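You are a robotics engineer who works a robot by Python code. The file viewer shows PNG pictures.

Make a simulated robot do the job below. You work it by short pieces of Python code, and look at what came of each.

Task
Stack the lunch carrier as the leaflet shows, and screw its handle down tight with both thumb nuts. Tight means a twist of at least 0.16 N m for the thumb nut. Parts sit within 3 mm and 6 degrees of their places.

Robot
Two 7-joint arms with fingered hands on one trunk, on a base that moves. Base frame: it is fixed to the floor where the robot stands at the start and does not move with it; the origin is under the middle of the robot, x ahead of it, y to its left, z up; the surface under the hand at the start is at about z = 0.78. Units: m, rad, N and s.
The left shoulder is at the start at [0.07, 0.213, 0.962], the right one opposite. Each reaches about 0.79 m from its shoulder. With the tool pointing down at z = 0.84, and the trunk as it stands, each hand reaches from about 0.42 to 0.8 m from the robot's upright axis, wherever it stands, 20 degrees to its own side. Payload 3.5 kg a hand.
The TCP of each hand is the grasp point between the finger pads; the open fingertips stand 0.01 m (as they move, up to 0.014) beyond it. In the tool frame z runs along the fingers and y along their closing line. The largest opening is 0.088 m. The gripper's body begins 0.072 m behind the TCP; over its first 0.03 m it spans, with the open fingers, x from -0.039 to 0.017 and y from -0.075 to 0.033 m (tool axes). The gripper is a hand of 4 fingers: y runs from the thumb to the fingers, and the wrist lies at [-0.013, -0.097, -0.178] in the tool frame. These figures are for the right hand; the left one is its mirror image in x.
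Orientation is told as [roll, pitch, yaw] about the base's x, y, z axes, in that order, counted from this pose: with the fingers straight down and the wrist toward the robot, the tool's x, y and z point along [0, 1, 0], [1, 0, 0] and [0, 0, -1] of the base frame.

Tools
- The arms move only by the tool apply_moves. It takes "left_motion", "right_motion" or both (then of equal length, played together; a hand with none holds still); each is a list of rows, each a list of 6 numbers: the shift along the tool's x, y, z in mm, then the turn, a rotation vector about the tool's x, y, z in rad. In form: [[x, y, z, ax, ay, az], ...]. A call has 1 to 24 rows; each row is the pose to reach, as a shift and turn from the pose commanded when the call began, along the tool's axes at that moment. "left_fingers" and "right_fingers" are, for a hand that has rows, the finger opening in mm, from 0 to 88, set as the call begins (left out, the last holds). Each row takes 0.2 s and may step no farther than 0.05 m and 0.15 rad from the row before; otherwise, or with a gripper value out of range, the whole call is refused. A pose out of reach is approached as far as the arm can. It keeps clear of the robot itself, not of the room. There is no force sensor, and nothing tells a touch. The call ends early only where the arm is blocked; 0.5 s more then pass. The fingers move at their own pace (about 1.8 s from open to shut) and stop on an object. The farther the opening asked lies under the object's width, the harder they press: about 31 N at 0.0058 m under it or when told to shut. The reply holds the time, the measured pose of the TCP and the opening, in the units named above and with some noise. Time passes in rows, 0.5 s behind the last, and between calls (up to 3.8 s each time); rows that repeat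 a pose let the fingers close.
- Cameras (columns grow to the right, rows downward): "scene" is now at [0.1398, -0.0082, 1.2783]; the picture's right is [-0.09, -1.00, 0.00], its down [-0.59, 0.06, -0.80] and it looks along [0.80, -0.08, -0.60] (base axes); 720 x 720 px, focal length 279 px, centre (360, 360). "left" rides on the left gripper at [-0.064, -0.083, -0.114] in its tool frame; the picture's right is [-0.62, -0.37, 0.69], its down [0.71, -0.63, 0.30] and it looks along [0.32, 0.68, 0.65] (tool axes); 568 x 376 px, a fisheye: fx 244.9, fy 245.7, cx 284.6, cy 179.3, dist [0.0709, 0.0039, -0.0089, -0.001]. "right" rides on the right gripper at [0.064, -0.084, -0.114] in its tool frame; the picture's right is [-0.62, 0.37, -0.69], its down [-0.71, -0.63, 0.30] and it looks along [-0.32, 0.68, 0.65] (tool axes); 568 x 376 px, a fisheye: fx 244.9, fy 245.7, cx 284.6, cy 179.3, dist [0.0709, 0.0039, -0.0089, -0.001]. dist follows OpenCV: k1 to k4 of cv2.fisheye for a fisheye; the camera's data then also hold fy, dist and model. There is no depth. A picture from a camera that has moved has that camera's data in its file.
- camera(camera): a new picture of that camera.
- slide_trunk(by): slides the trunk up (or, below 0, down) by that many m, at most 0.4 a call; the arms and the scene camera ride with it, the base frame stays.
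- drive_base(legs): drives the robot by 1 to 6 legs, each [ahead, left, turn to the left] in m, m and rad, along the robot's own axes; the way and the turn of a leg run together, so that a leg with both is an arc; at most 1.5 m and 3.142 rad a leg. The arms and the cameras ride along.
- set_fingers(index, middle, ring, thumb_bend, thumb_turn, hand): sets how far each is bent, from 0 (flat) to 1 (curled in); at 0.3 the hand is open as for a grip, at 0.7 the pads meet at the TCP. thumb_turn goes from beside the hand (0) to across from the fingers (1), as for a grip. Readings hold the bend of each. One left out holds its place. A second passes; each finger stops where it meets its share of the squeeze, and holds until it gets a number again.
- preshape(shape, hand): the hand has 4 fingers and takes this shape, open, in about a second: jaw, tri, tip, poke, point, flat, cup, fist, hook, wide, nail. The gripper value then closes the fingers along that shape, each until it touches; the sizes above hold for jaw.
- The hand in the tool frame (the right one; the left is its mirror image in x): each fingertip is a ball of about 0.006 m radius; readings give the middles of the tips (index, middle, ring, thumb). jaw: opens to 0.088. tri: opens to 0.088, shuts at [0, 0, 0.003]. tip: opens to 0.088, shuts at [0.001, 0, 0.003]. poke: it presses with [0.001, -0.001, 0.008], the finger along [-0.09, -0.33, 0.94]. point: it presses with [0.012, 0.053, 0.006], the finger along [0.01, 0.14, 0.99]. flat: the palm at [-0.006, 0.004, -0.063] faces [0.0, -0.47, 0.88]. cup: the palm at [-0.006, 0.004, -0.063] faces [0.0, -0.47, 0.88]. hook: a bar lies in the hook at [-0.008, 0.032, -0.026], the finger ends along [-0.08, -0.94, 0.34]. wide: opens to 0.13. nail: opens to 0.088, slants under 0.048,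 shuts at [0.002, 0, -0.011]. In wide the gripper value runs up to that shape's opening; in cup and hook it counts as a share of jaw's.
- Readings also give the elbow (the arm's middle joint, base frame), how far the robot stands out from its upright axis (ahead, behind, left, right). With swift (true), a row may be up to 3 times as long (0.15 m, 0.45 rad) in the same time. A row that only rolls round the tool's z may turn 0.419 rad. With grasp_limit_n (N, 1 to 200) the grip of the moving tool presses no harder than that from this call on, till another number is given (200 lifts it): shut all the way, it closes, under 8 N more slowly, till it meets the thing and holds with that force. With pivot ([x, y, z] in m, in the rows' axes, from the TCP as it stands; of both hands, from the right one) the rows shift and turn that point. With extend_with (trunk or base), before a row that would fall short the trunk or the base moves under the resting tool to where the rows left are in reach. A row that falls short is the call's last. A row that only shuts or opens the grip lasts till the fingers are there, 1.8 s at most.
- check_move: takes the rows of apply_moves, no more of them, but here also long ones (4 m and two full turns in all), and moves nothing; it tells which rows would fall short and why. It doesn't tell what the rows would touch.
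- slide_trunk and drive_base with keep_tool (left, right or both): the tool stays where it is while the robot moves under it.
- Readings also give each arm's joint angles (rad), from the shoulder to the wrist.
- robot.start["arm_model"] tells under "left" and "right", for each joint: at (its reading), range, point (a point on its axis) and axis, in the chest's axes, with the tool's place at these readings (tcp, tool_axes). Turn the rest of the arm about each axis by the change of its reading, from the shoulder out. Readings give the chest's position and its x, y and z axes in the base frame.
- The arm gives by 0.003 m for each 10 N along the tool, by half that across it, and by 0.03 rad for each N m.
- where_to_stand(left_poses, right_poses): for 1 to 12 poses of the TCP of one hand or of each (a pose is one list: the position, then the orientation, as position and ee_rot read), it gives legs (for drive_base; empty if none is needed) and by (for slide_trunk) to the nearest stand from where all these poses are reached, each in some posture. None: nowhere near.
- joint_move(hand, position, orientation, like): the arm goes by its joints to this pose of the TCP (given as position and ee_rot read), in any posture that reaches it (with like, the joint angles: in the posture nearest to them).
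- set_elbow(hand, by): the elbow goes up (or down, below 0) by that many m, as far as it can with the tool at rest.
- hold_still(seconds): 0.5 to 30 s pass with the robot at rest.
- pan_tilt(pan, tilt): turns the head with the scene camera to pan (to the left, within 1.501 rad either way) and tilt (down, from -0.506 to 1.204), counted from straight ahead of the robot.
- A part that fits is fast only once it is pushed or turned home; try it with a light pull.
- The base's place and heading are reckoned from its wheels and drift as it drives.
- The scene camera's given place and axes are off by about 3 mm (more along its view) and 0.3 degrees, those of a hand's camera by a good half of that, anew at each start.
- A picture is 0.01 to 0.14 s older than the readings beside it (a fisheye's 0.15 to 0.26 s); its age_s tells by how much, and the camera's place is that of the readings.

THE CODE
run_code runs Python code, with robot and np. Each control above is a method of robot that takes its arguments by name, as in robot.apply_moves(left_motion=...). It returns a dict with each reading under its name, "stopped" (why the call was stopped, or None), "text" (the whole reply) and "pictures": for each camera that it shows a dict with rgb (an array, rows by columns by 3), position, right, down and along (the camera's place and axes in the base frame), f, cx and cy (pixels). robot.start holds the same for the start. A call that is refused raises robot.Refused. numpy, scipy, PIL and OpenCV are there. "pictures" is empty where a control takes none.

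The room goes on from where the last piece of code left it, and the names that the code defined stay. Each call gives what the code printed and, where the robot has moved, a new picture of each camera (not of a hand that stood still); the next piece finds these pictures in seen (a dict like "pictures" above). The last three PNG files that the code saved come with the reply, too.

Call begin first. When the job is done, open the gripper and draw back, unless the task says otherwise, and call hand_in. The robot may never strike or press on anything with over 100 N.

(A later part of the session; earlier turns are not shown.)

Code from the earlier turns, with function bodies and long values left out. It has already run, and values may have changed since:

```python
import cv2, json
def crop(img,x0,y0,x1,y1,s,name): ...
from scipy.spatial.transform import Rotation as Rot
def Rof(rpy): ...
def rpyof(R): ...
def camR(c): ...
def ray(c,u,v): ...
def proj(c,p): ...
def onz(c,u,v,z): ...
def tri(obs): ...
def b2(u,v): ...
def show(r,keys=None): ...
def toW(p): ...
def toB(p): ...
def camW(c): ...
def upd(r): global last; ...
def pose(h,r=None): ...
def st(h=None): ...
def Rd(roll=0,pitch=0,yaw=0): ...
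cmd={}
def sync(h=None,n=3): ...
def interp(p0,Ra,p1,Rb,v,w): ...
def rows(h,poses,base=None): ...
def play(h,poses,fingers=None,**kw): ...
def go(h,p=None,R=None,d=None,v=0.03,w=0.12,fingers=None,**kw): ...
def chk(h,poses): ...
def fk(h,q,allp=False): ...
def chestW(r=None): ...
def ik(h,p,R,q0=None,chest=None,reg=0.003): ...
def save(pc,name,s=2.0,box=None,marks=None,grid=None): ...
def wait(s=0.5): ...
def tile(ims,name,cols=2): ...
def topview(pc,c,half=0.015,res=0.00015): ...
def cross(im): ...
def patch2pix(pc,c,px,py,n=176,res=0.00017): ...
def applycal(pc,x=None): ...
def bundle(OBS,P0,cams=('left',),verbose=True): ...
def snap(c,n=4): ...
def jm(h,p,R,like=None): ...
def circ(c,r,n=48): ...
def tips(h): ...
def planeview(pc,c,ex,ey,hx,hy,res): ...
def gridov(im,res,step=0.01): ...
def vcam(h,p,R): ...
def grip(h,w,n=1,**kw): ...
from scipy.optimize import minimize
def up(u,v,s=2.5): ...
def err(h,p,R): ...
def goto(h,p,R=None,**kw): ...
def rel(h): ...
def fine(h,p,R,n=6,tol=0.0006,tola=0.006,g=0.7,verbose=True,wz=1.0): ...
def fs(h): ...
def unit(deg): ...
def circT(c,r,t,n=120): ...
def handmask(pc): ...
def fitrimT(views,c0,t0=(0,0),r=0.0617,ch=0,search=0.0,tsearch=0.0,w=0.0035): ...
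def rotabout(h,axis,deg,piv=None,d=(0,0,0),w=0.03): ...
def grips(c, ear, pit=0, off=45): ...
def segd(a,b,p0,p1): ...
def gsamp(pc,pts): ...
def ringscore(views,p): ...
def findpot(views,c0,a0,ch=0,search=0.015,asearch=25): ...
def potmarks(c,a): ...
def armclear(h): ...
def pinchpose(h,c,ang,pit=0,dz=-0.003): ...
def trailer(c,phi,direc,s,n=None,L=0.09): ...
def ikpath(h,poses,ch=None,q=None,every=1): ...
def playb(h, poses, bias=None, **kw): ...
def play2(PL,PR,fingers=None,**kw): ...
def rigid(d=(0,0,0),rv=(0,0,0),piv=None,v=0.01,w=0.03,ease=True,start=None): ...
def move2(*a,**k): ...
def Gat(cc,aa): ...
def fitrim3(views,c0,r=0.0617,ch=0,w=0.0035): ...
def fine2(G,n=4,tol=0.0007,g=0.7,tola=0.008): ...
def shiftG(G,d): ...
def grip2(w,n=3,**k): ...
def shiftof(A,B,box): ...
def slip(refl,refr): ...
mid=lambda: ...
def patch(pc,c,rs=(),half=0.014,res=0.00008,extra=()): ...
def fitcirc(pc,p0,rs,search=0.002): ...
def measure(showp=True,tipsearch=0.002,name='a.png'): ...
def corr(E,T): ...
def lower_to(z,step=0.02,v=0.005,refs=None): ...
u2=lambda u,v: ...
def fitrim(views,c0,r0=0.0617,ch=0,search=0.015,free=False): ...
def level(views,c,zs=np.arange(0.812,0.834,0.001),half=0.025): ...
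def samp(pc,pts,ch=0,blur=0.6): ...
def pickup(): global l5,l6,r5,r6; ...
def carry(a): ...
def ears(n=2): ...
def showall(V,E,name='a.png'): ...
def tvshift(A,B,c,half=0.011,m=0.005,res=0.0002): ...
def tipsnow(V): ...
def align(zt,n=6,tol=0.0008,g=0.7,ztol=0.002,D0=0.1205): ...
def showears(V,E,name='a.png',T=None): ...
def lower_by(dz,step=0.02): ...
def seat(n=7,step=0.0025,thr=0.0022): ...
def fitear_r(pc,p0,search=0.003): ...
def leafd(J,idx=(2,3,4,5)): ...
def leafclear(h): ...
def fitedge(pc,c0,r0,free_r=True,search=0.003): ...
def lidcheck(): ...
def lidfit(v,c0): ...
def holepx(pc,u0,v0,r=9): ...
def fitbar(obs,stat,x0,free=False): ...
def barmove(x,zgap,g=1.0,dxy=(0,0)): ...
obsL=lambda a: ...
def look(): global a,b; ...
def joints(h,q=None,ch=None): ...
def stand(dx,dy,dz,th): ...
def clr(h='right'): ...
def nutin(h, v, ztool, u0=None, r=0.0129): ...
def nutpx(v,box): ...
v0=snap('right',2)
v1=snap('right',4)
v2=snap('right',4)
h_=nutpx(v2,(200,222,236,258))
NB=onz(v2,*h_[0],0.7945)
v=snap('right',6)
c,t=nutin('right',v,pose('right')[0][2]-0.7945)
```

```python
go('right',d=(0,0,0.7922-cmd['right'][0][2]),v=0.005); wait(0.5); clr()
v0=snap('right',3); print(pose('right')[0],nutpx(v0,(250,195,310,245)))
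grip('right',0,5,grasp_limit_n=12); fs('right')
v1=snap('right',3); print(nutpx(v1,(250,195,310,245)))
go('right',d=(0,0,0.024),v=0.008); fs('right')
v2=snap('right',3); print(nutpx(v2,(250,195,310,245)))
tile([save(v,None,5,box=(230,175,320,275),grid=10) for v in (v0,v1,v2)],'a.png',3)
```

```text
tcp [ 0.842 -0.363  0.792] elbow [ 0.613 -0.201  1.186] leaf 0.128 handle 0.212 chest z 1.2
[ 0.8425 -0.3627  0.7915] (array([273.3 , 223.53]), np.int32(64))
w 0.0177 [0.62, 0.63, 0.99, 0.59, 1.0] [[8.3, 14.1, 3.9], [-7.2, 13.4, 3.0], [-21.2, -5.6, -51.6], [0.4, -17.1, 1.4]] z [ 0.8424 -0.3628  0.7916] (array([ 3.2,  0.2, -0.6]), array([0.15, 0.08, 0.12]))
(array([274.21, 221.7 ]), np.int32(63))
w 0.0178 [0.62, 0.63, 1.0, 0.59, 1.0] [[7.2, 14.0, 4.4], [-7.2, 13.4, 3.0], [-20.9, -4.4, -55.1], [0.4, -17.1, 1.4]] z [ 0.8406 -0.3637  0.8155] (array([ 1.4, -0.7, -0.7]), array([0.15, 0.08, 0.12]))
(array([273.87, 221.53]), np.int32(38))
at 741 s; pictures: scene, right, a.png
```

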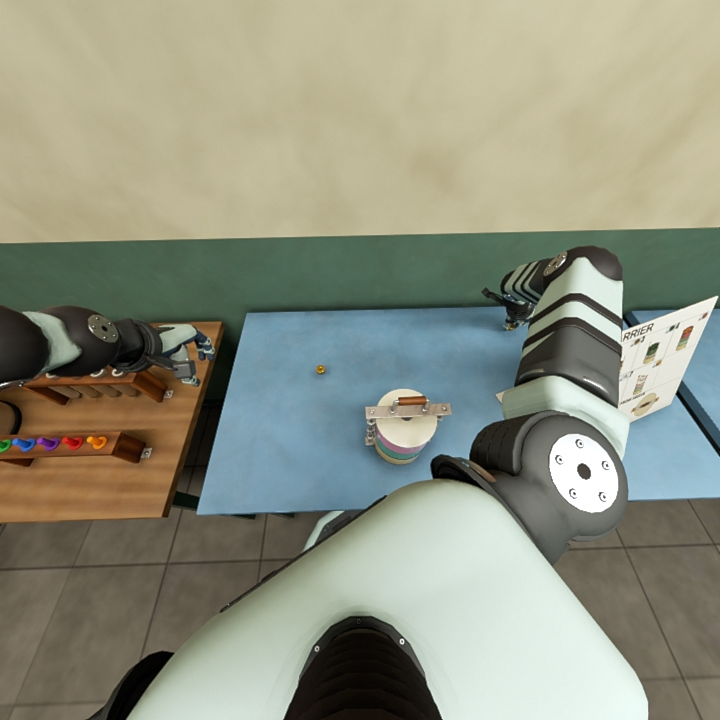

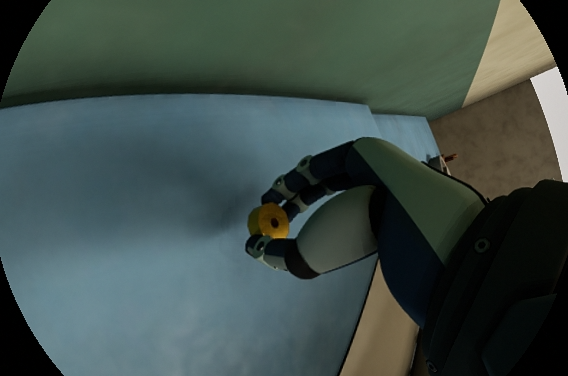

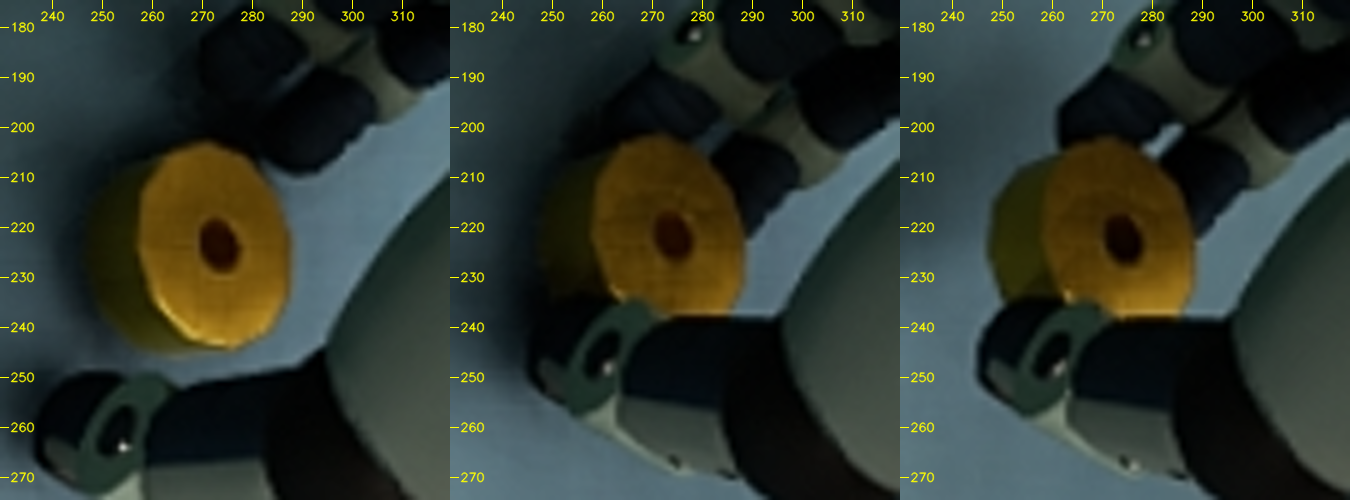

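```python
go('right',(0.85,-0.30,0.90),v=0.02); clr()
go('right',(0.82,-0.12,1.08),Rd(0,0,-45),v=0.03); clr()
go('right',(0.69,0.11,1.13),Rd(0,0,20),v=0.03); clr()
go('left',(0.53,0.44,1.11))
cp,cR=chestW(); th=np.arctan2(cR[1,0],cR[0,0]); d=np.array([0.07,0.05])-cp[:2]; print(cp,np.degrees(th))
leg=[float(d[0]*np.cos(th)+d[1]*np.sin(th)),float(-d[0]*np.sin(th)+d[1]*np.cos(th)),0]
upd(robot.drive_base(legs=[leg,[0,0,float(-th)]])); sync(n=2)
upd(robot.pan_tilt(pan=0,tilt=0.9))
st(); clr(); cp,cR=chestW(); print(cp,np.degrees(np.arctan2(cR[1,0],cR[0,0])))
v=snap('right',2); print(nutpx(v,(250,195,310,245)))
```

```text
tcp [ 0.852 -0.3    0.901] elbow [ 0.599 -0.207  1.274] leaf 0.203 handle 0.243 chest z 1.201
tcp [ 0.821 -0.121  1.08 ] elbow [ 0.549 -0.164  1.396] leaf 0.31 handle 0.275 chest z 1.201
tcp [0.689 0.11  1.131] elbow [ 0.535 -0.17   1.405] leaf 0.33 handle 0.275 chest z 1.202
[0.1874 0.0953 1.2015] 29.53808555985449
left [0.5386 0.1804 1.1102] rpy deg [  0.06   5.1  -29.85] w 0.0396 q [2.759, 0.408, 0.475, 2.068, 0.361, -0.278, -0.543]
right [ 0.5175 -0.1852  1.1312] rpy deg [-0.11  0.   -9.22] w 0.0162 q [2.763, 0.763, 0.794, 2.251, 1.141, -0.058, -0.089]
t 754.8 stopped None chest [0.0701 0.048  1.2014]
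tcp [ 0.518 -0.185  1.131] elbow [ 0.243 -0.353  1.405] leaf 0.271 handle 0.303 chest z 1.201
[0.0701 0.048  1.2014] 0.31520062809824356
(array([272.6, 223.1]), np.int32(68))
at 755 s; pictures: scene, right, left
```

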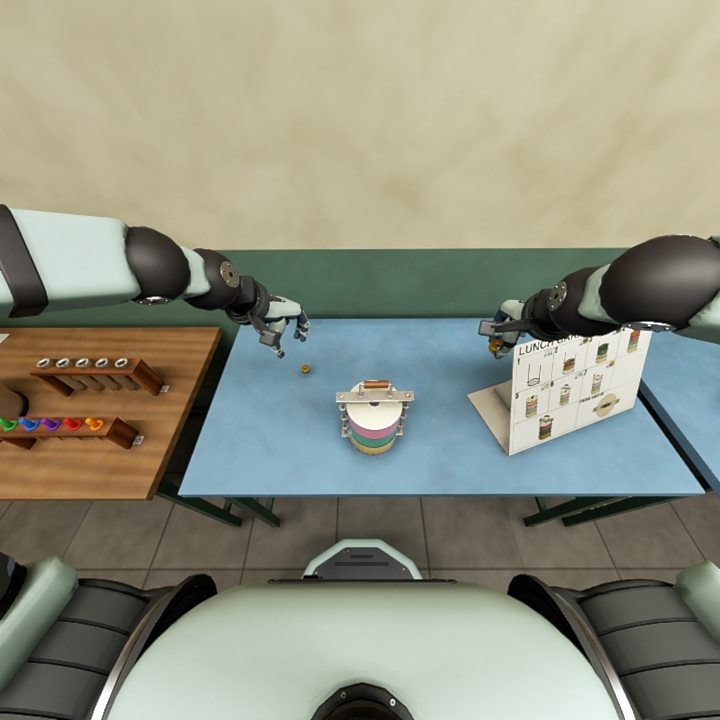

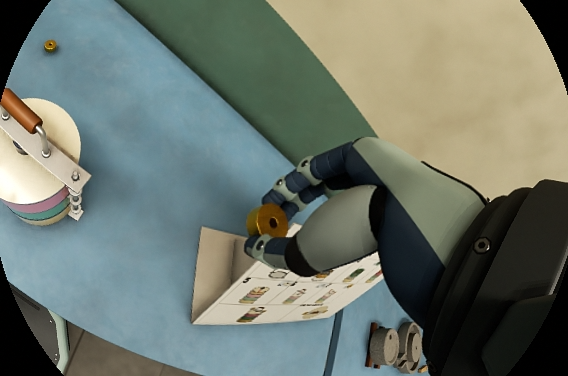

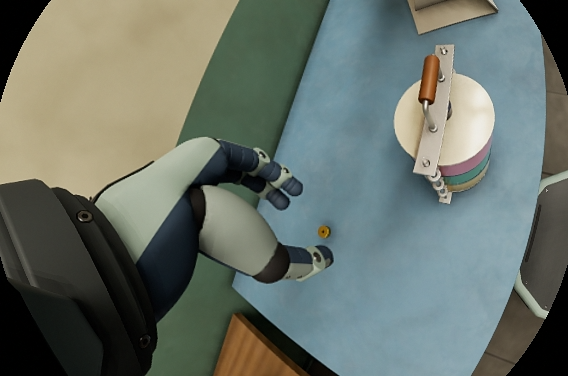

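```python
go('left',(0.61,0.17,1.07),Rd(0,0,-75))
go('left',(0.635,0.08,1.0),Rd(0,0,-112))
go('left',(0.635,0.035,0.97),Rd(0,0,-118),v=0.02)
go('right',(0.511,-0.08,1.08),Rd(0,0,0),v=0.02)
go('right',(0.511,-0.055,1.035),Rd(0,0,0),v=0.015); wait(0.5)
st(); fs('right')
a=snap('left',6); b=snap('right',6)
save(a,'a.png',6,box=(200,0,380,150),grid=10); save(b,'b.png',6,box=(170,130,330,290),grid=10)
```

```text
left [0.6371 0.0358 0.9689] rpy deg [   0.     -0.06 -118.03] w 0.0396 q [1.735, -0.065, 0.571, 0.648, -0.258, -1.3, -1.602]
right [ 0.5092 -0.0545  1.0333] rpy deg [ 0.06 -0.06  0.06] w 0.0183 q [2.428, 0.347, 0.906, 2.306, 0.99, 0.227, 0.258]
t 764.1 stopped None chest [0.0717 0.0472 1.2021]
w 0.0183 [0.63, 0.63, 1.0, 0.6, 1.0] [[7.9, 13.9, 3.0], [-7.3, 13.7, 2.8], [-20.9, -4.4, -55.1], [-0.5, -16.9, 3.3]] z [ 0.5092 -0.0545  1.0333] (array([-1.8,  0.5, -1.7]), array([ 0.06, -0.06,  0.06]))
at 764 s; pictures: scene, right, left, a.png, b.png
```

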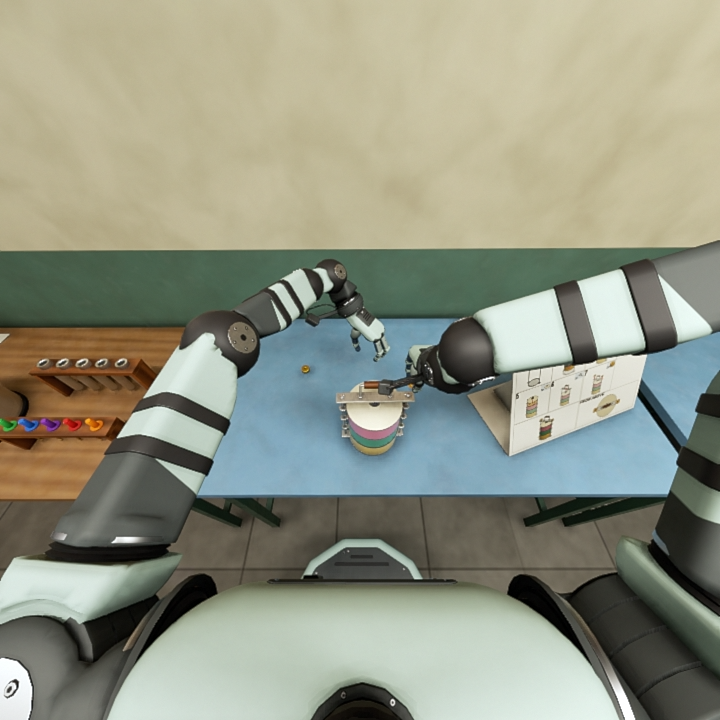

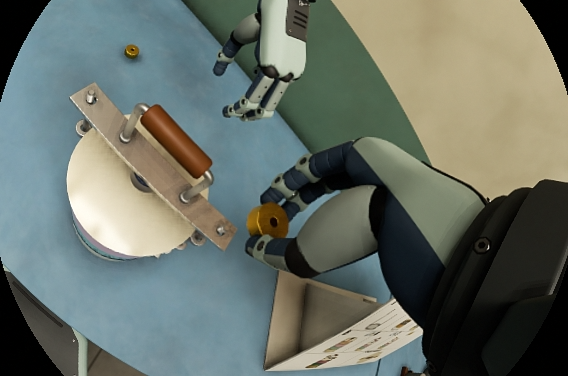

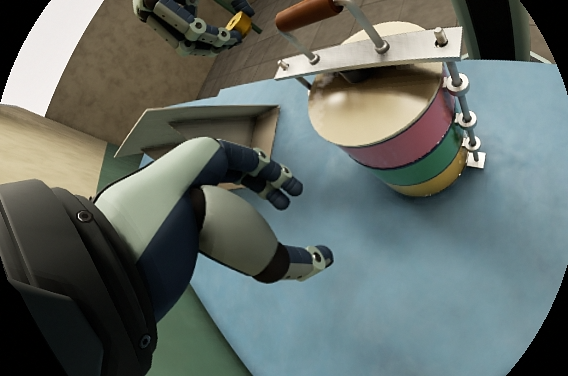

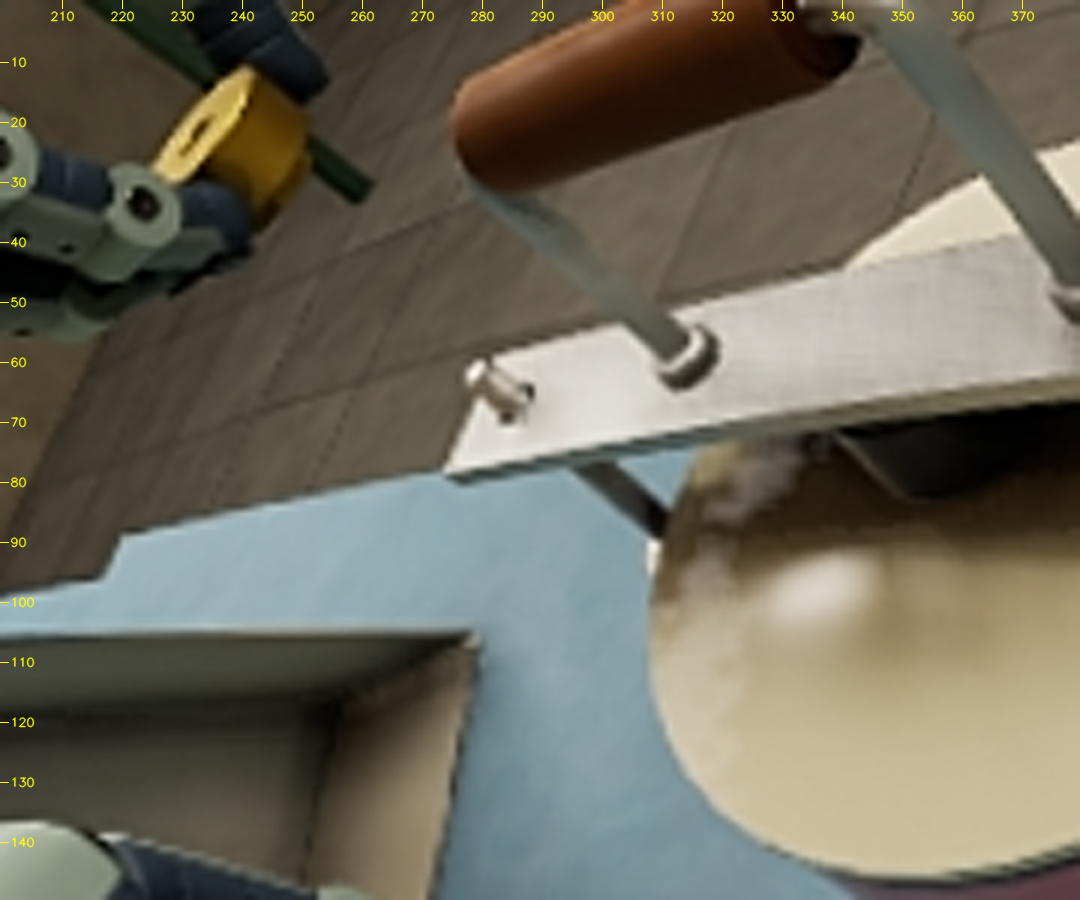

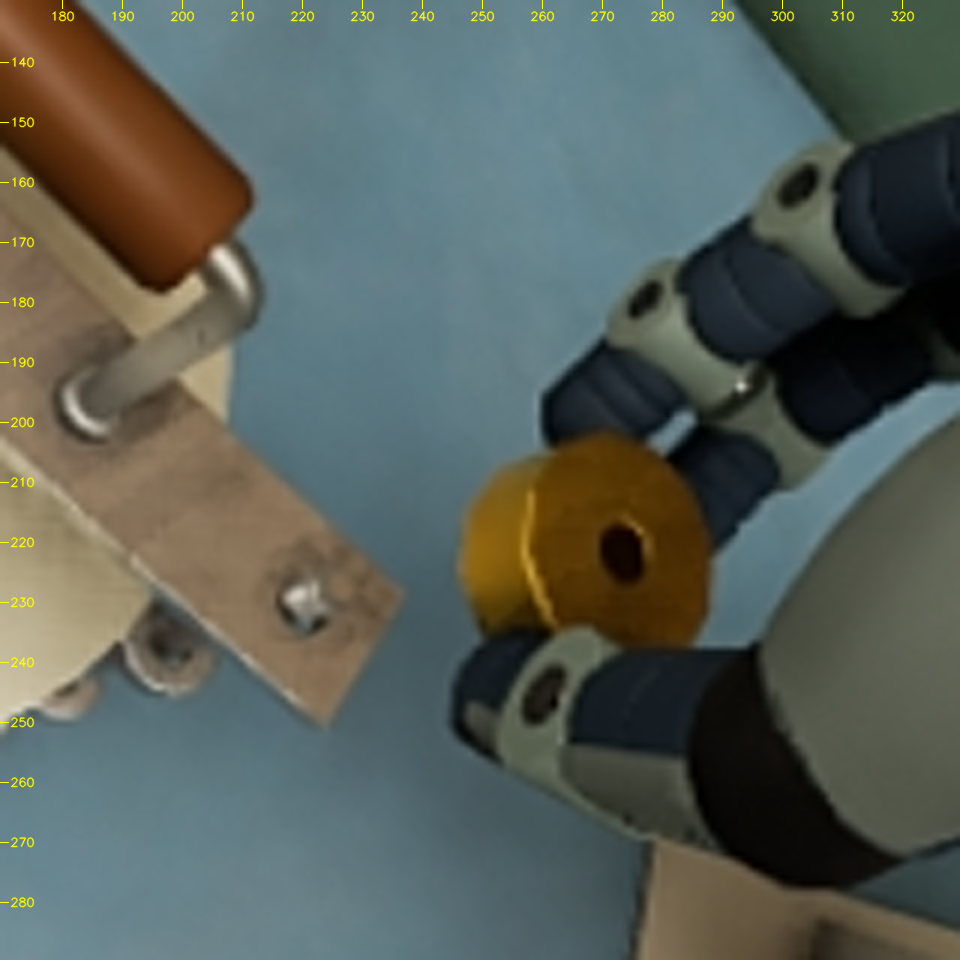

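```python
NT,r1=tri([(a,232.2,21.8),(b,273.2,221.8)]); T1,r2=tri([(a,279.3,61.7),(b,222.8,229.7)]); print(NT,r1,T1,r2)
p,R=pose('right'); print('nut top in tool',(R.T@(NT-p)*1000).round(1))
def nutmodel(c,rv=(0,0),H=0.012,r=0.0127,n=36):
    Q=Rot.from_rotvec([rv[0],rv[1],0]).as_matrix()
    return circ([0,0,0],r,n)@Q.T+c, circ([0,0,-H],r,n)@Q.T+c
t,bt=nutmodel(NT)
tile([save(a,None,12,box=(212,0,262,50),grid=10,marks=[t,bt]),save(b,None,12,box=(243,198,293,248),grid=10,marks=[t,bt]),
      save(a,None,20,box=(268,50,298,80),grid=5,marks=[T1]),save(b,None,20,box=(206,215,236,245),grid=5,marks=[T1])],'a.png')
```

```text
[ 0.5075 -0.0561  1.0356] [[0.7, -0.1], [0.9, -0.2]] [ 0.5111 -0.0534  0.9764] [[1.8, -0.5], [2.2, -0.3]]
nut top in tool [-1.6 -1.8 -2.3]
at 764 s; pictures: a.png
```

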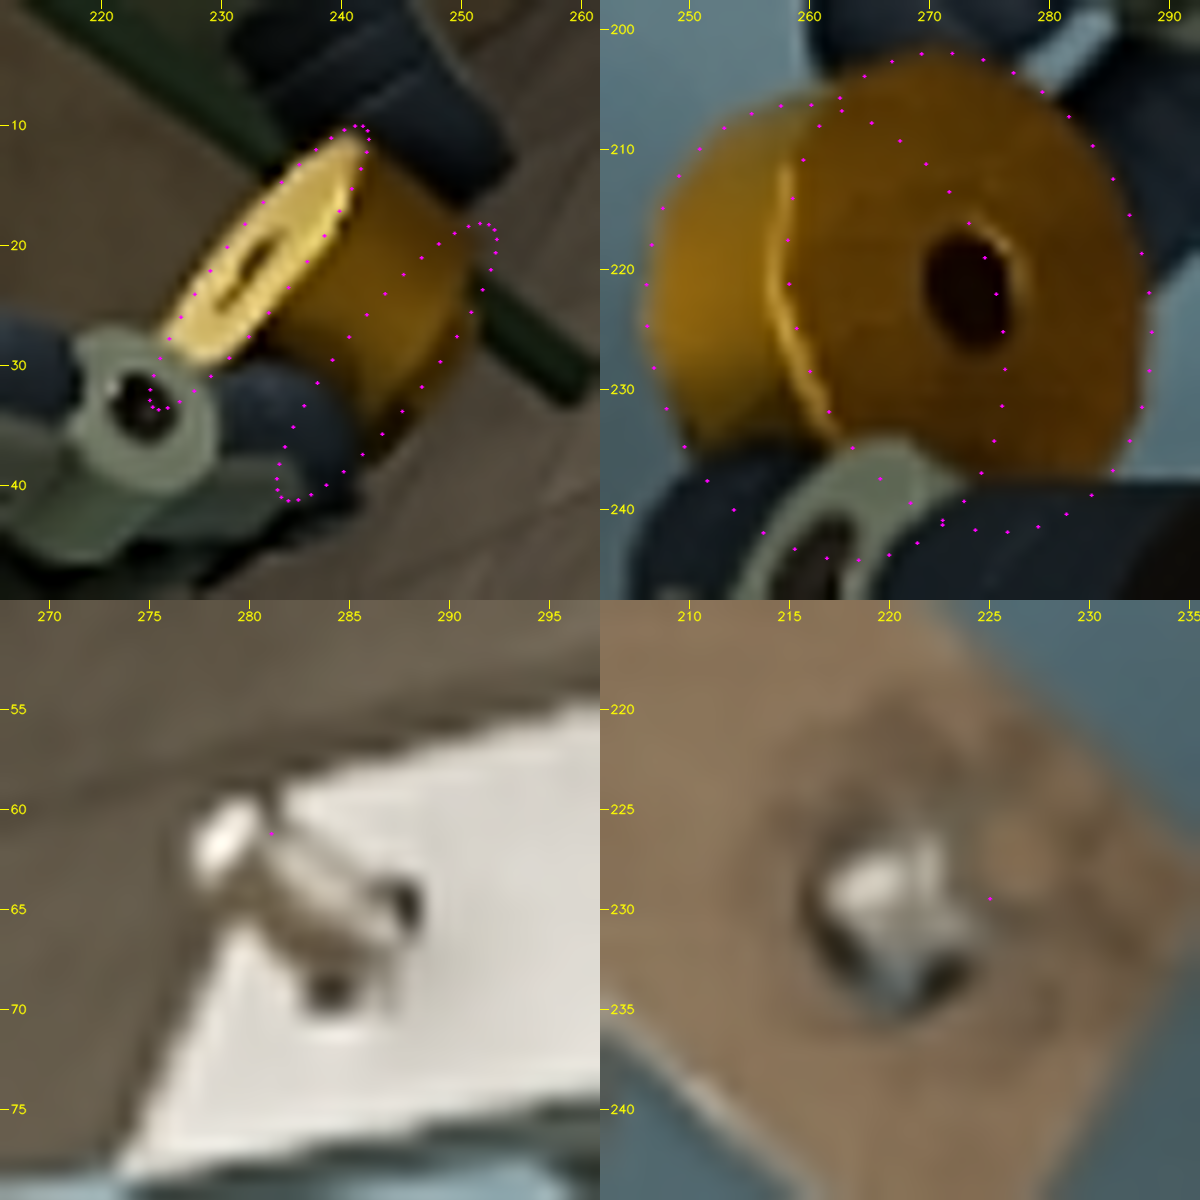

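```python
T1,r2=tri([(a,279.0,61.5),(b,226.5,227.8)]); print('tip',T1,r2)
print('hole',tri([(a,285.8,67.0),(b,220,230.7)]))
print('nut-tip',((NT-T1)*1000).round(1))
d=T1-NT; go('right',d=(d[0],d[1],d[2]+0.012+0.016),v=0.008); wait(0.5)
a=snap('left',6); b=snap('right',6); fs('right')
tile([save(a,None,10,box=(235,20,305,90),grid=10),save(b,None,10,box=(225,190,295,260),grid=10)],'a.png')
```

```text
tip [ 0.5125 -0.0534  0.978 ] [[0.3, -0.1], [0.4, -0.0]]
hole (array([ 0.5119, -0.054 ,  0.9679]), [[0.6, -0.2], [0.8, -0.1]])
nut-tip [-5.  -2.7 57.5]
w 0.0172 [0.62, 0.63, 1.0, 0.6, 1.0] [[7.9, 13.9, 3.0], [-7.3, 13.7, 2.8], [-20.9, -4.4, -55.1], [0.6, -16.5, 4.0]] z [ 0.5152 -0.0538  1.0034] (array([-0.8, -1.5, -2.1]), array([ 0.06, -0.06,  0.06]))
at 766 s; pictures: scene, right, a.png
```

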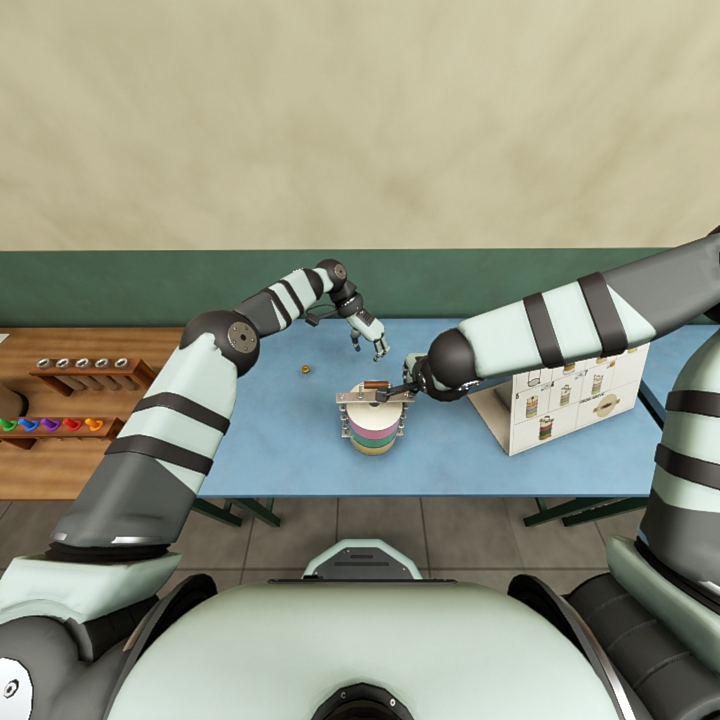

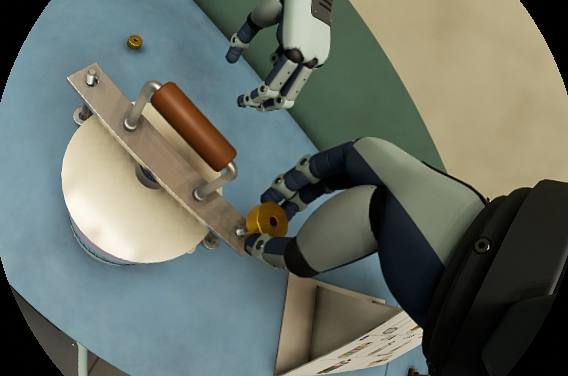

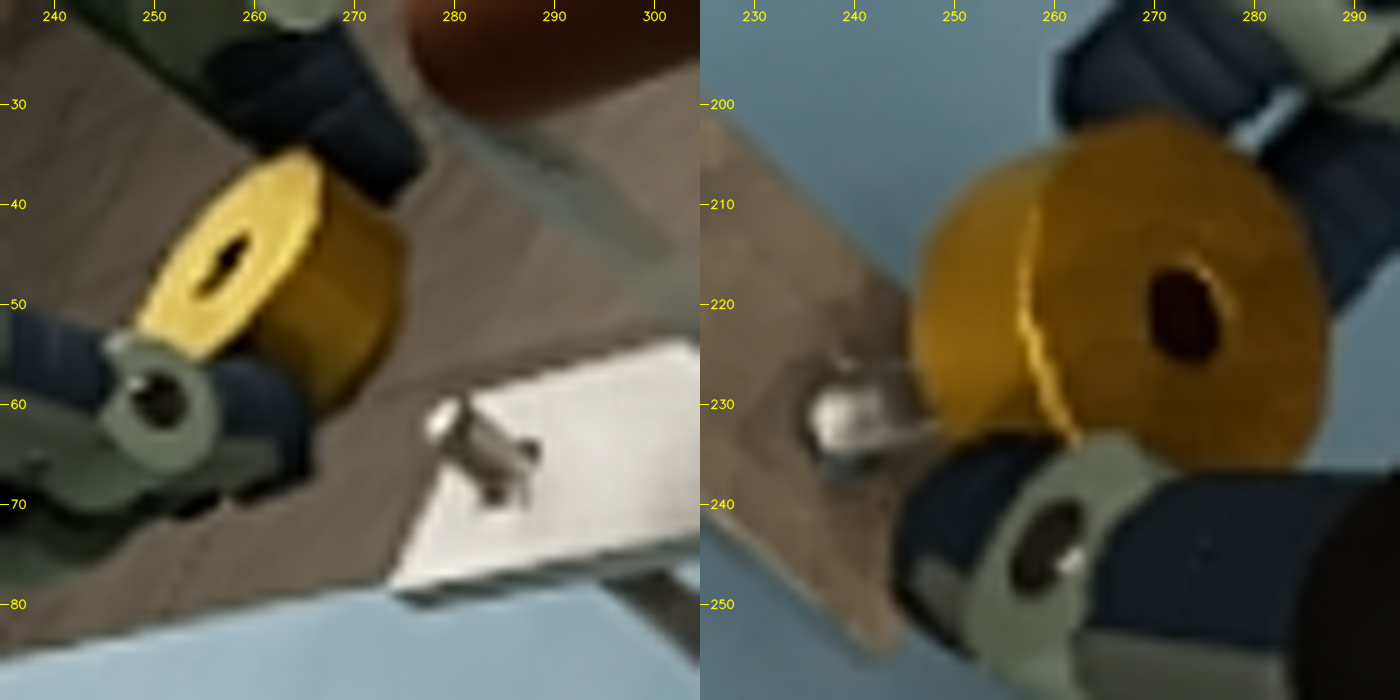

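```python
def brass(pc):
    if 'br' not in pc:
        g=pc['rgb'].astype(np.float32); pc['br']=np.clip(((g[...,0]+g[...,1])/2-g[...,2])/(g.sum(2)/3+12),0,2)
    return pc['br']
def fittop(v,c0,r=0.0126,mask=None,fixr=True):
    # top face: centre (2 dof across the ray) + tilt (2) + radius
    d=c0-v['position']; d/=np.linalg.norm(d); e1=np.cross(d,[0,0,1]); e1/=np.linalg.norm(e1); e2=np.cross(d,e1)
    def P(x): return circ([0,0,0],x[4],72)@Rot.from_rotvec([x[2],x[3],0]).as_matrix().T+c0+x[0]*e1+x[1]*e2
    uv=proj(v,P([0,0,0,0,r])); keep=np.ones(72,bool) if mask is None else mask(uv)
    f=lambda x:-np.sqrt(gsamp(v,P(x)[keep])).mean()
    x0=np.array([0,0,0,0,r]); best=None
    for t in ([0,0],[.05,0],[-.05,0],[0,.05],[0,-.05]):
        xx=x0+np.r_[0,0,t,0]
        s=minimize(f,xx,method='Nelder-Mead',options=dict(initial_simplex=np.vstack([xx,xx+np.diag([3e-4,3e-4,.03,.03,2e-4])]),xatol=1e-5,fatol=1e-4,maxiter=2000))
        if best is None or s.fun<best.fun: best=s
    x=best.x; return c0+x[0]*e1+x[1]*e2,np.degrees(x[2:4]),x[4],P(x)[keep]
NT,r1=tri([(a,256.8,45.9),(b,273.1,221.0)]); print(NT,r1)
ca,ta,ra,Pa=fittop(a,NT,mask=lambda uv:~((uv[:,1]>52)&(uv[:,0]<258))); print(proj(a,ca),ta,ra)
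cb,tb,rb,Pb=fittop(b,NT,mask=lambda uv:uv[:,1]<232); print(proj(b,cb),tb,rb)
def azoff(v,pn,pr,ref):
    # lateral offset (m, to the left as seen) of nut pixel pn from rod pixel pr
    dn=ray(v,*pn); dr=ray(v,*pr); an=np.arctan2(dn[1],dn[0]); ar=np.arctan2(dr[1],dr[0])
    L=np.linalg.norm((ref-v['position'])[:2]); return np.array([-np.sin(ar),np.cos(ar)]),((an-ar+np.pi)%(2*np.pi)-np.pi)*L
def xyoff(o1,o2): return np.linalg.solve(np.array([o1[0],o2[0]]),[o1[1],o2[1]])
o1=azoff(a,proj(a,ca).ravel(),(279.1,61.6),NT); o2=azoff(b,proj(b,cb).ravel(),(240.5,231.0),NT); print(o1,o2,xyoff(o1,o2)*1000)
rod=np.array([T1+[0,0,z] for z in np.arange(-0.01,0.03,0.002)])
tile([save(a,None,10,box=(235,20,305,90),grid=10,marks=[Pa,ca,rod]),save(b,None,10,box=(225,190,295,260),grid=10,marks=[Pb,cb,rod])],'a.png')
```

```text
[ 0.5144 -0.0527  1.0062] [[0.2, -0.0], [0.3, -0.0]]
[257.2129  45.7299] [-2.6247  1.0212] 0.011981321633991716
[273.5826 220.3375] [0.2818 2.95  ] 0.012759538701770521
(array([ 0.8681, -0.4964]), np.float64(0.000850184236298248)) (array([0.6093, 0.793 ]), np.float64(0.0009614993523513269)) [1.1622 0.3196]
at 766 s; pictures: a.png
```

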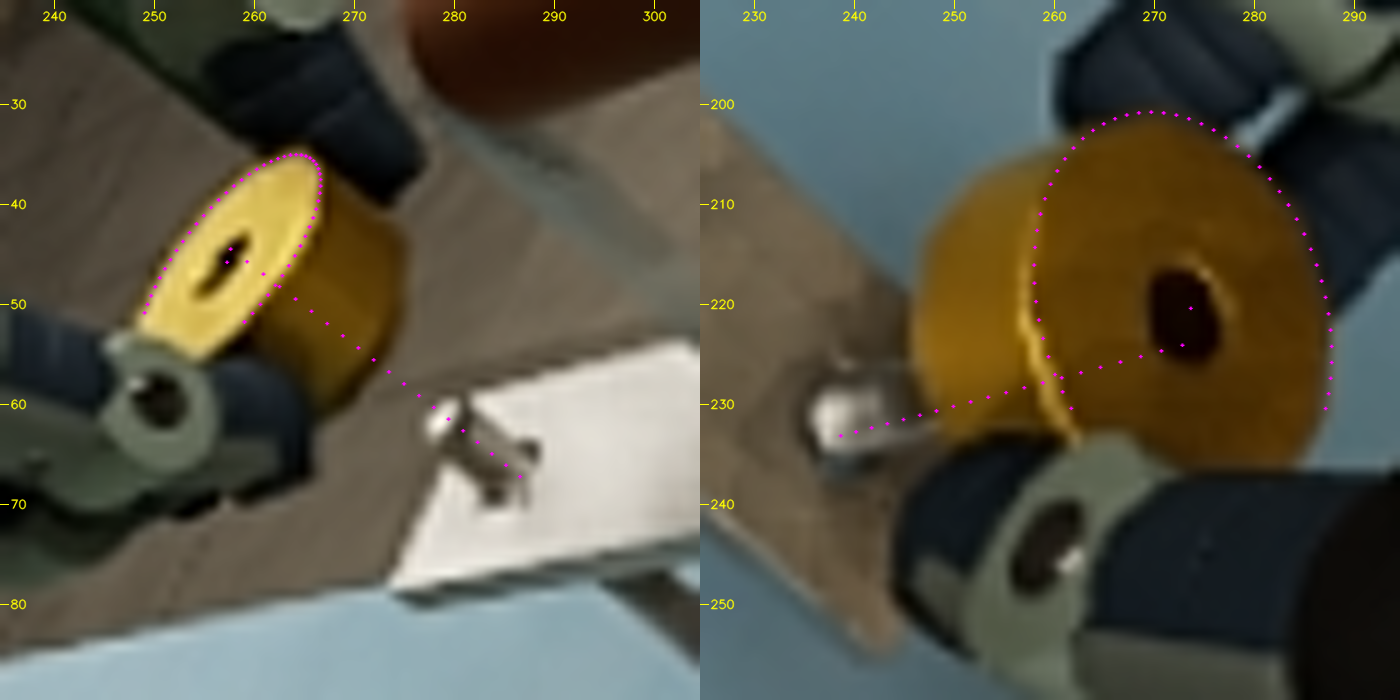

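```python
save(a,'a.png',6,box=(170,0,300,90),grid=10)
p,R=pose('right')
print('DIP',(lambda t:((R.T@(t[0]-p)*1000).round(1),t[1]))(tri([(a,250.2,59.3),(b,277.2,179.3)])))
# side view of own right hand on the plane tool x=+0.012
im=planeview(b,p+R@np.array([0.012,0,-0.04]),R[:,1],R[:,2],0.08,0.06,0.0002).copy()
im2=planeview(b,p+R@np.array([0.0,0,-0.04]),R[:,1],R[:,2],0.08,0.06,0.0002).copy()
for I in (im,im2):
    for k in range(-8,9):
        x=int(400+k*50); cv2.line(I,(x,0),(x,600),(255,255,0) if k else (255,0,0),1); cv2.putText(I,str(k*10),(x+2,12),0,0.4,(255,255,0),1)
    for k in range(-6,7):
        y=int(300+k*50); cv2.line(I,(0,y),(800,y),(255,255,0) if k!=4 else (255,0,0),1); cv2.putText(I,str(k*10-40),(2,y-2),0,0.4,(255,255,0),1)
tile([im,im2],'b.png',1)
```

```text
DIP (array([15.8, 21.1, -8.3]), [[0.5, -0.0], [0.7, -0.1]])
at 766 s; pictures: a.png, b.png
```

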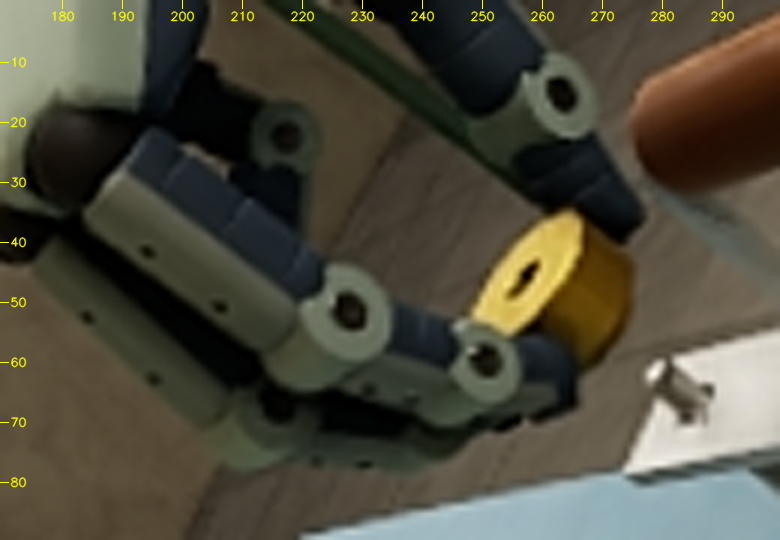

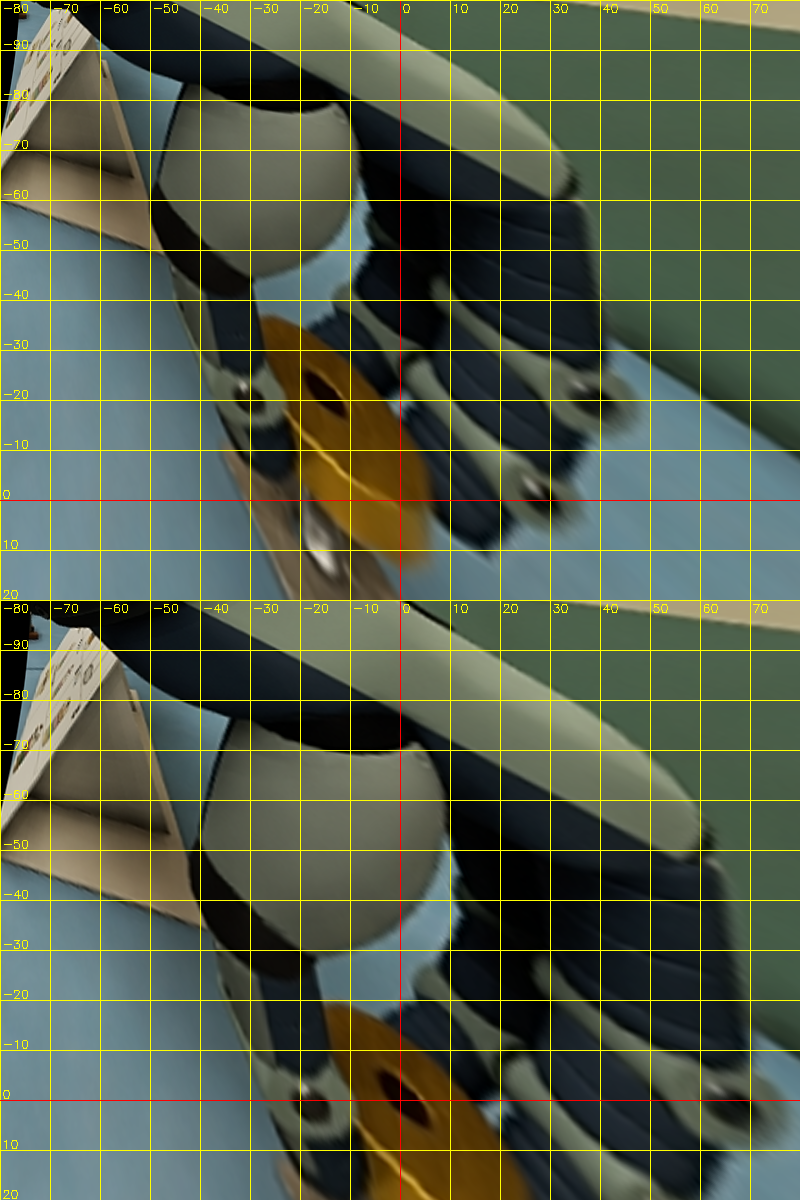

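```python
for nm,pa,pb in (('PIP',(227.8,51.7),(302.5,160.5)),('TH',(263.3,15),(259.3,244.3))):
    t=tri([(a,*pa),(b,*pb)]); print(nm,(R.T@(t[0]-p)*1000).round(1),t[1])
bref=b; aref=a
go('right',d=(-0.0008,-0.0002,-0.013),v=0.004); wait(0.5)
a=snap('left',6); b=snap('right',6); fs('right')
tile([save(a,None,10,box=(235,20,305,90),grid=10,marks=[rod]),save(b,None,10,box=(225,190,295,260),grid=10)],'a.png')
```

```text
PIP [ 17.3  27.7 -28.7] [[0.4, -0.0], [0.5, -0.1]]
TH [  8.2 -26.3 -13.9] [[0.2, -0.0], [0.4, -0.0]]
w 0.0175 [0.63, 0.63, 1.0, 0.6, 1.0] [[7.9, 13.9, 3.0], [-7.3, 13.7, 2.8], [-20.9, -4.4, -55.1], [0.4, -17.1, 3.1]] z [ 0.5135 -0.0534  0.9912] (array([-1.7, -0.9, -1.3]), array([ 0.06, -0.17,  0.06]))
at 768 s; pictures: scene, right, a.png
```

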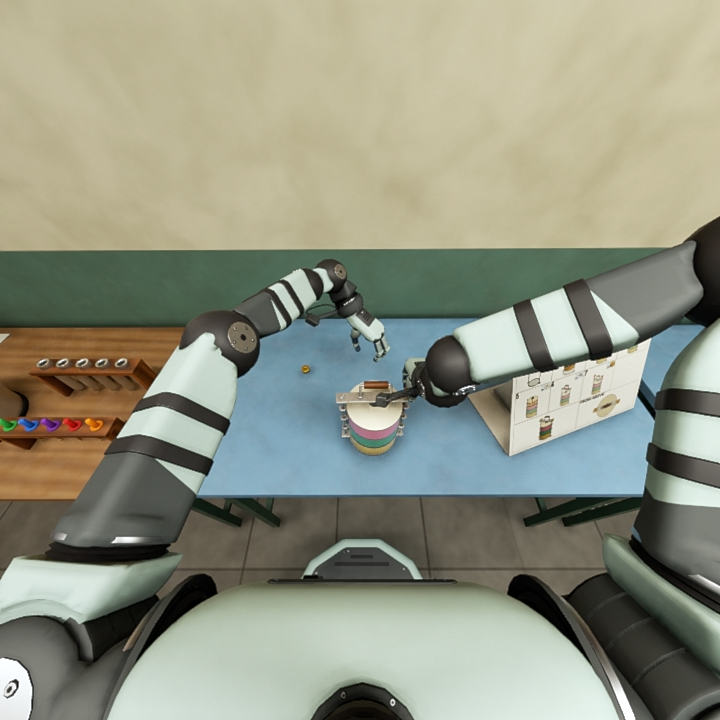

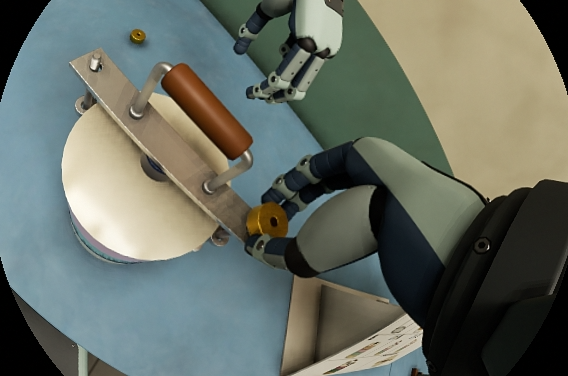

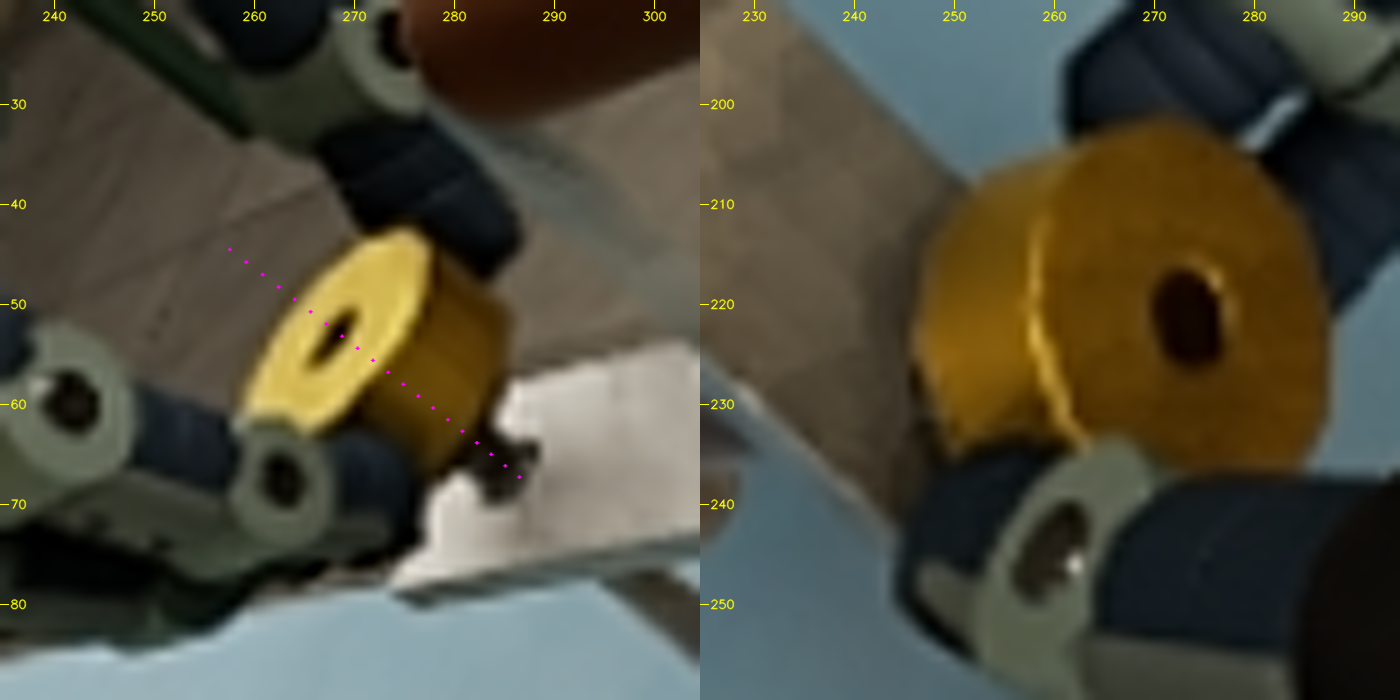

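```python
ROD_b=onz(bref,240.5,231.0,0.969); FOOT=ROD_b+[0,0.040,0]
def align(a,b,pa,pb,tipa=(279.1,61.6)):
    NT,r=tri([(a,*pa),(b,*pb)])
    s,q=tvshift(bref,b,FOOT); sa=shiftof(aref,a,(300,45,345,80))
    o1=azoff(a,pa,np.array(tipa)+sa[0],NT); o2=azoff(b,pb,proj(b,ROD_b+s).ravel(),NT)
    print('NT',NT.round(4),r,'shift',(s*1000).round(1),round(q,2),sa,'lat',round(o1[1]*1000,2),round(o2[1]*1000,2),'xy',(xyoff(o1,o2)*1000).round(2))
    return xyoff(o1,o2)
NT,_=tri([(a,268.0,53.3),(b,273.5,221.2)])
ca,ta,ra,Pa=fittop(a,NT,mask=lambda uv:~((uv[:,1]>60)&(uv[:,0]<269))); print(proj(a,ca),ta,ra)
cb,tb,rb,Pb=fittop(b,NT,mask=lambda uv:uv[:,1]<232); print(proj(b,cb),tb,rb)
o=align(a,b,proj(a,ca).ravel(),proj(b,cb).ravel())
o=align(a,b,(268.0,53.3),(273.5,221.2))
```

```text
[267.7712  53.5394] [-0.361   0.5271] 0.012554521379245346
[274.2584 220.913 ] [2.0671 3.2497] 0.01304937407751712
NT [ 0.5126 -0.0548  0.992 ] [[0.1, -0.0], [0.2, -0.0]] shift [-1.6 -0.4  0. ] 0.92 ([-0.25, 0.0], 0.97) lat 0.49 -0.83 xy [-0.02 -1.02]
NT [ 0.5122 -0.0546  0.9918] [[0.3, -0.0], [0.4, -0.0]] shift [-1.6 -0.4  0. ] 0.92 ([-0.25, 0.0], 0.97) lat 0.18 -0.87 xy [-0.29 -0.87]
at 768 s; pictures: none, as the robot has not moved
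```

```python
def topc(v,box):
    # centroid of the dark hole in the bright top face, as the watcher sees it
    x0,y0,x1,y1=[int(round(k)) for k in box]; w=v['rgb'][y0:y1,x0:x1,0].astype(float)
    m=np.clip(np.median(w)*0.8-w,0,None); Y,X=np.mgrid[y0:y1,x0:x1]
    return np.array([(m*X).sum(),(m*Y).sum()])/max(m.sum(),1e-6)
def track(v,ref,uv,r=5):
    s,q=shiftof(ref,v,(int(uv[0])-r,int(uv[1])-r,int(uv[0])+r+1,int(uv[1])+r+1)); return np.array(uv)+s,q
a0=a; pa0=np.array([267.9,53.4])
go('right',d=(0.0002,0.0009,0)); wait(0.5)
for i in range(7):
    a=snap('left',3); b=snap('right',2)
    pa,q=track(a,a0,pa0); pb=nutpx(b,(255,200,300,240))[0]+[0.3,-0.3]
    print(i,cmd['right'][0].round(4),rel('right')[0],pa,q,pb); o=align(a,b,pa,pb)
    if rel('right')[0][2]>1.0: break
    go('right',d=(0,0,-0.001))
tile([save(a,None,10,box=(235,20,305,90),grid=10,marks=[rod]),save(b,None,10,box=(225,190,295,260),grid=10)],'a.png')
```

```text
0 [ 0.5154 -0.0516  0.9925] [-1.2 -0.6 -2. ] [267.9   53.65] 0.98 [275.96 226.64]
NT [ 0.5119 -0.0566  0.9914] [[-0.3, 0.0], [-0.5, 0.0]] shift [-0.6 -0.   0. ] 0.92 ([-0.25, 0.0], 0.97) lat 0.5 -3.71 xy [-1.46 -3.56]
1 [ 0.5154 -0.0516  0.9915] [-1.  -0.7 -1.5] [267.4  53.9] 0.98 [275.26 227.08]
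NT [ 0.5118 -0.0569  0.9911] [[0.3, -0.0], [0.4, -0.0]] shift [-0.8 -0.2  0. ] 0.92 ([0.0, -0.25], 0.97) lat 1.32 -3.59 xy [-0.74 -3.95]
2 [ 0.5154 -0.0516  0.9905] [-1.5 -0.5 -2. ] [267.4  54.4] 0.98 [274.68 222.27]
NT [ 0.5138 -0.0535  0.9918] [[0.8, -0.1], [1.2, -0.1]] shift [-0.8  0.8  0. ] 0.92 ([0.0, 0.0], 0.97) lat 1.48 -0.45 xy [ 0.96 -1.3 ]
3 [ 0.5154 -0.0516  0.9895] [-1.6 -1.3 -0.6] [269.4   54.65] 0.98 [274.44 222.35]
NT [ 0.5132 -0.0531  0.9906] [[0.2, -0.0], [0.3, -0.0]] shift [-0.   0.4  0. ] 0.91 ([-0.25, 0.0], 0.97) lat 0.37 -0.68 xy [-0.04 -0.82]
4 [ 0.5154 -0.0516  0.9885] [-1.8 -0.1 -2.3] [269.65  54.65] 0.98 [273.65 221.93]
NT [ 0.5125 -0.0528  0.9895] [[1.3, -0.1], [2.0, -0.2]] shift [-2.2  1.2  0. ] 0.93 ([-0.25, 0.0], 0.96) lat 0.22 -0.02 xy [ 0.17 -0.15]
5 [ 0.5154 -0.0516  0.9875] [-1.8 -0.2 -1.5] [270.9  55.4] 0.97 [276.84 230.5 ]
NT [ 0.5101 -0.0581  0.9868] [[-0.0, 0.0], [-0.1, 0.0]] shift [-1.6  0.4  0. ] 0.91 ([0.0, 0.0], 0.96) lat 0.21 -5.66 xy [-2.67 -5.09]
6 [ 0.5154 -0.0516  0.9865] [-1.7 -0.1 -0.8] [270.9   55.65] 0.97 [275.2  226.36]
NT [ 0.5114 -0.0553  0.9878] [[0.2, -0.0], [0.3, -0.0]] shift [-0.6 -0.   0. ] 0.91 ([-0.25, 0.25], 0.96) lat 0.05 -2.85 xy [-1.39 -2.53]
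at 772 s; pictures: scene, right, a.png
```

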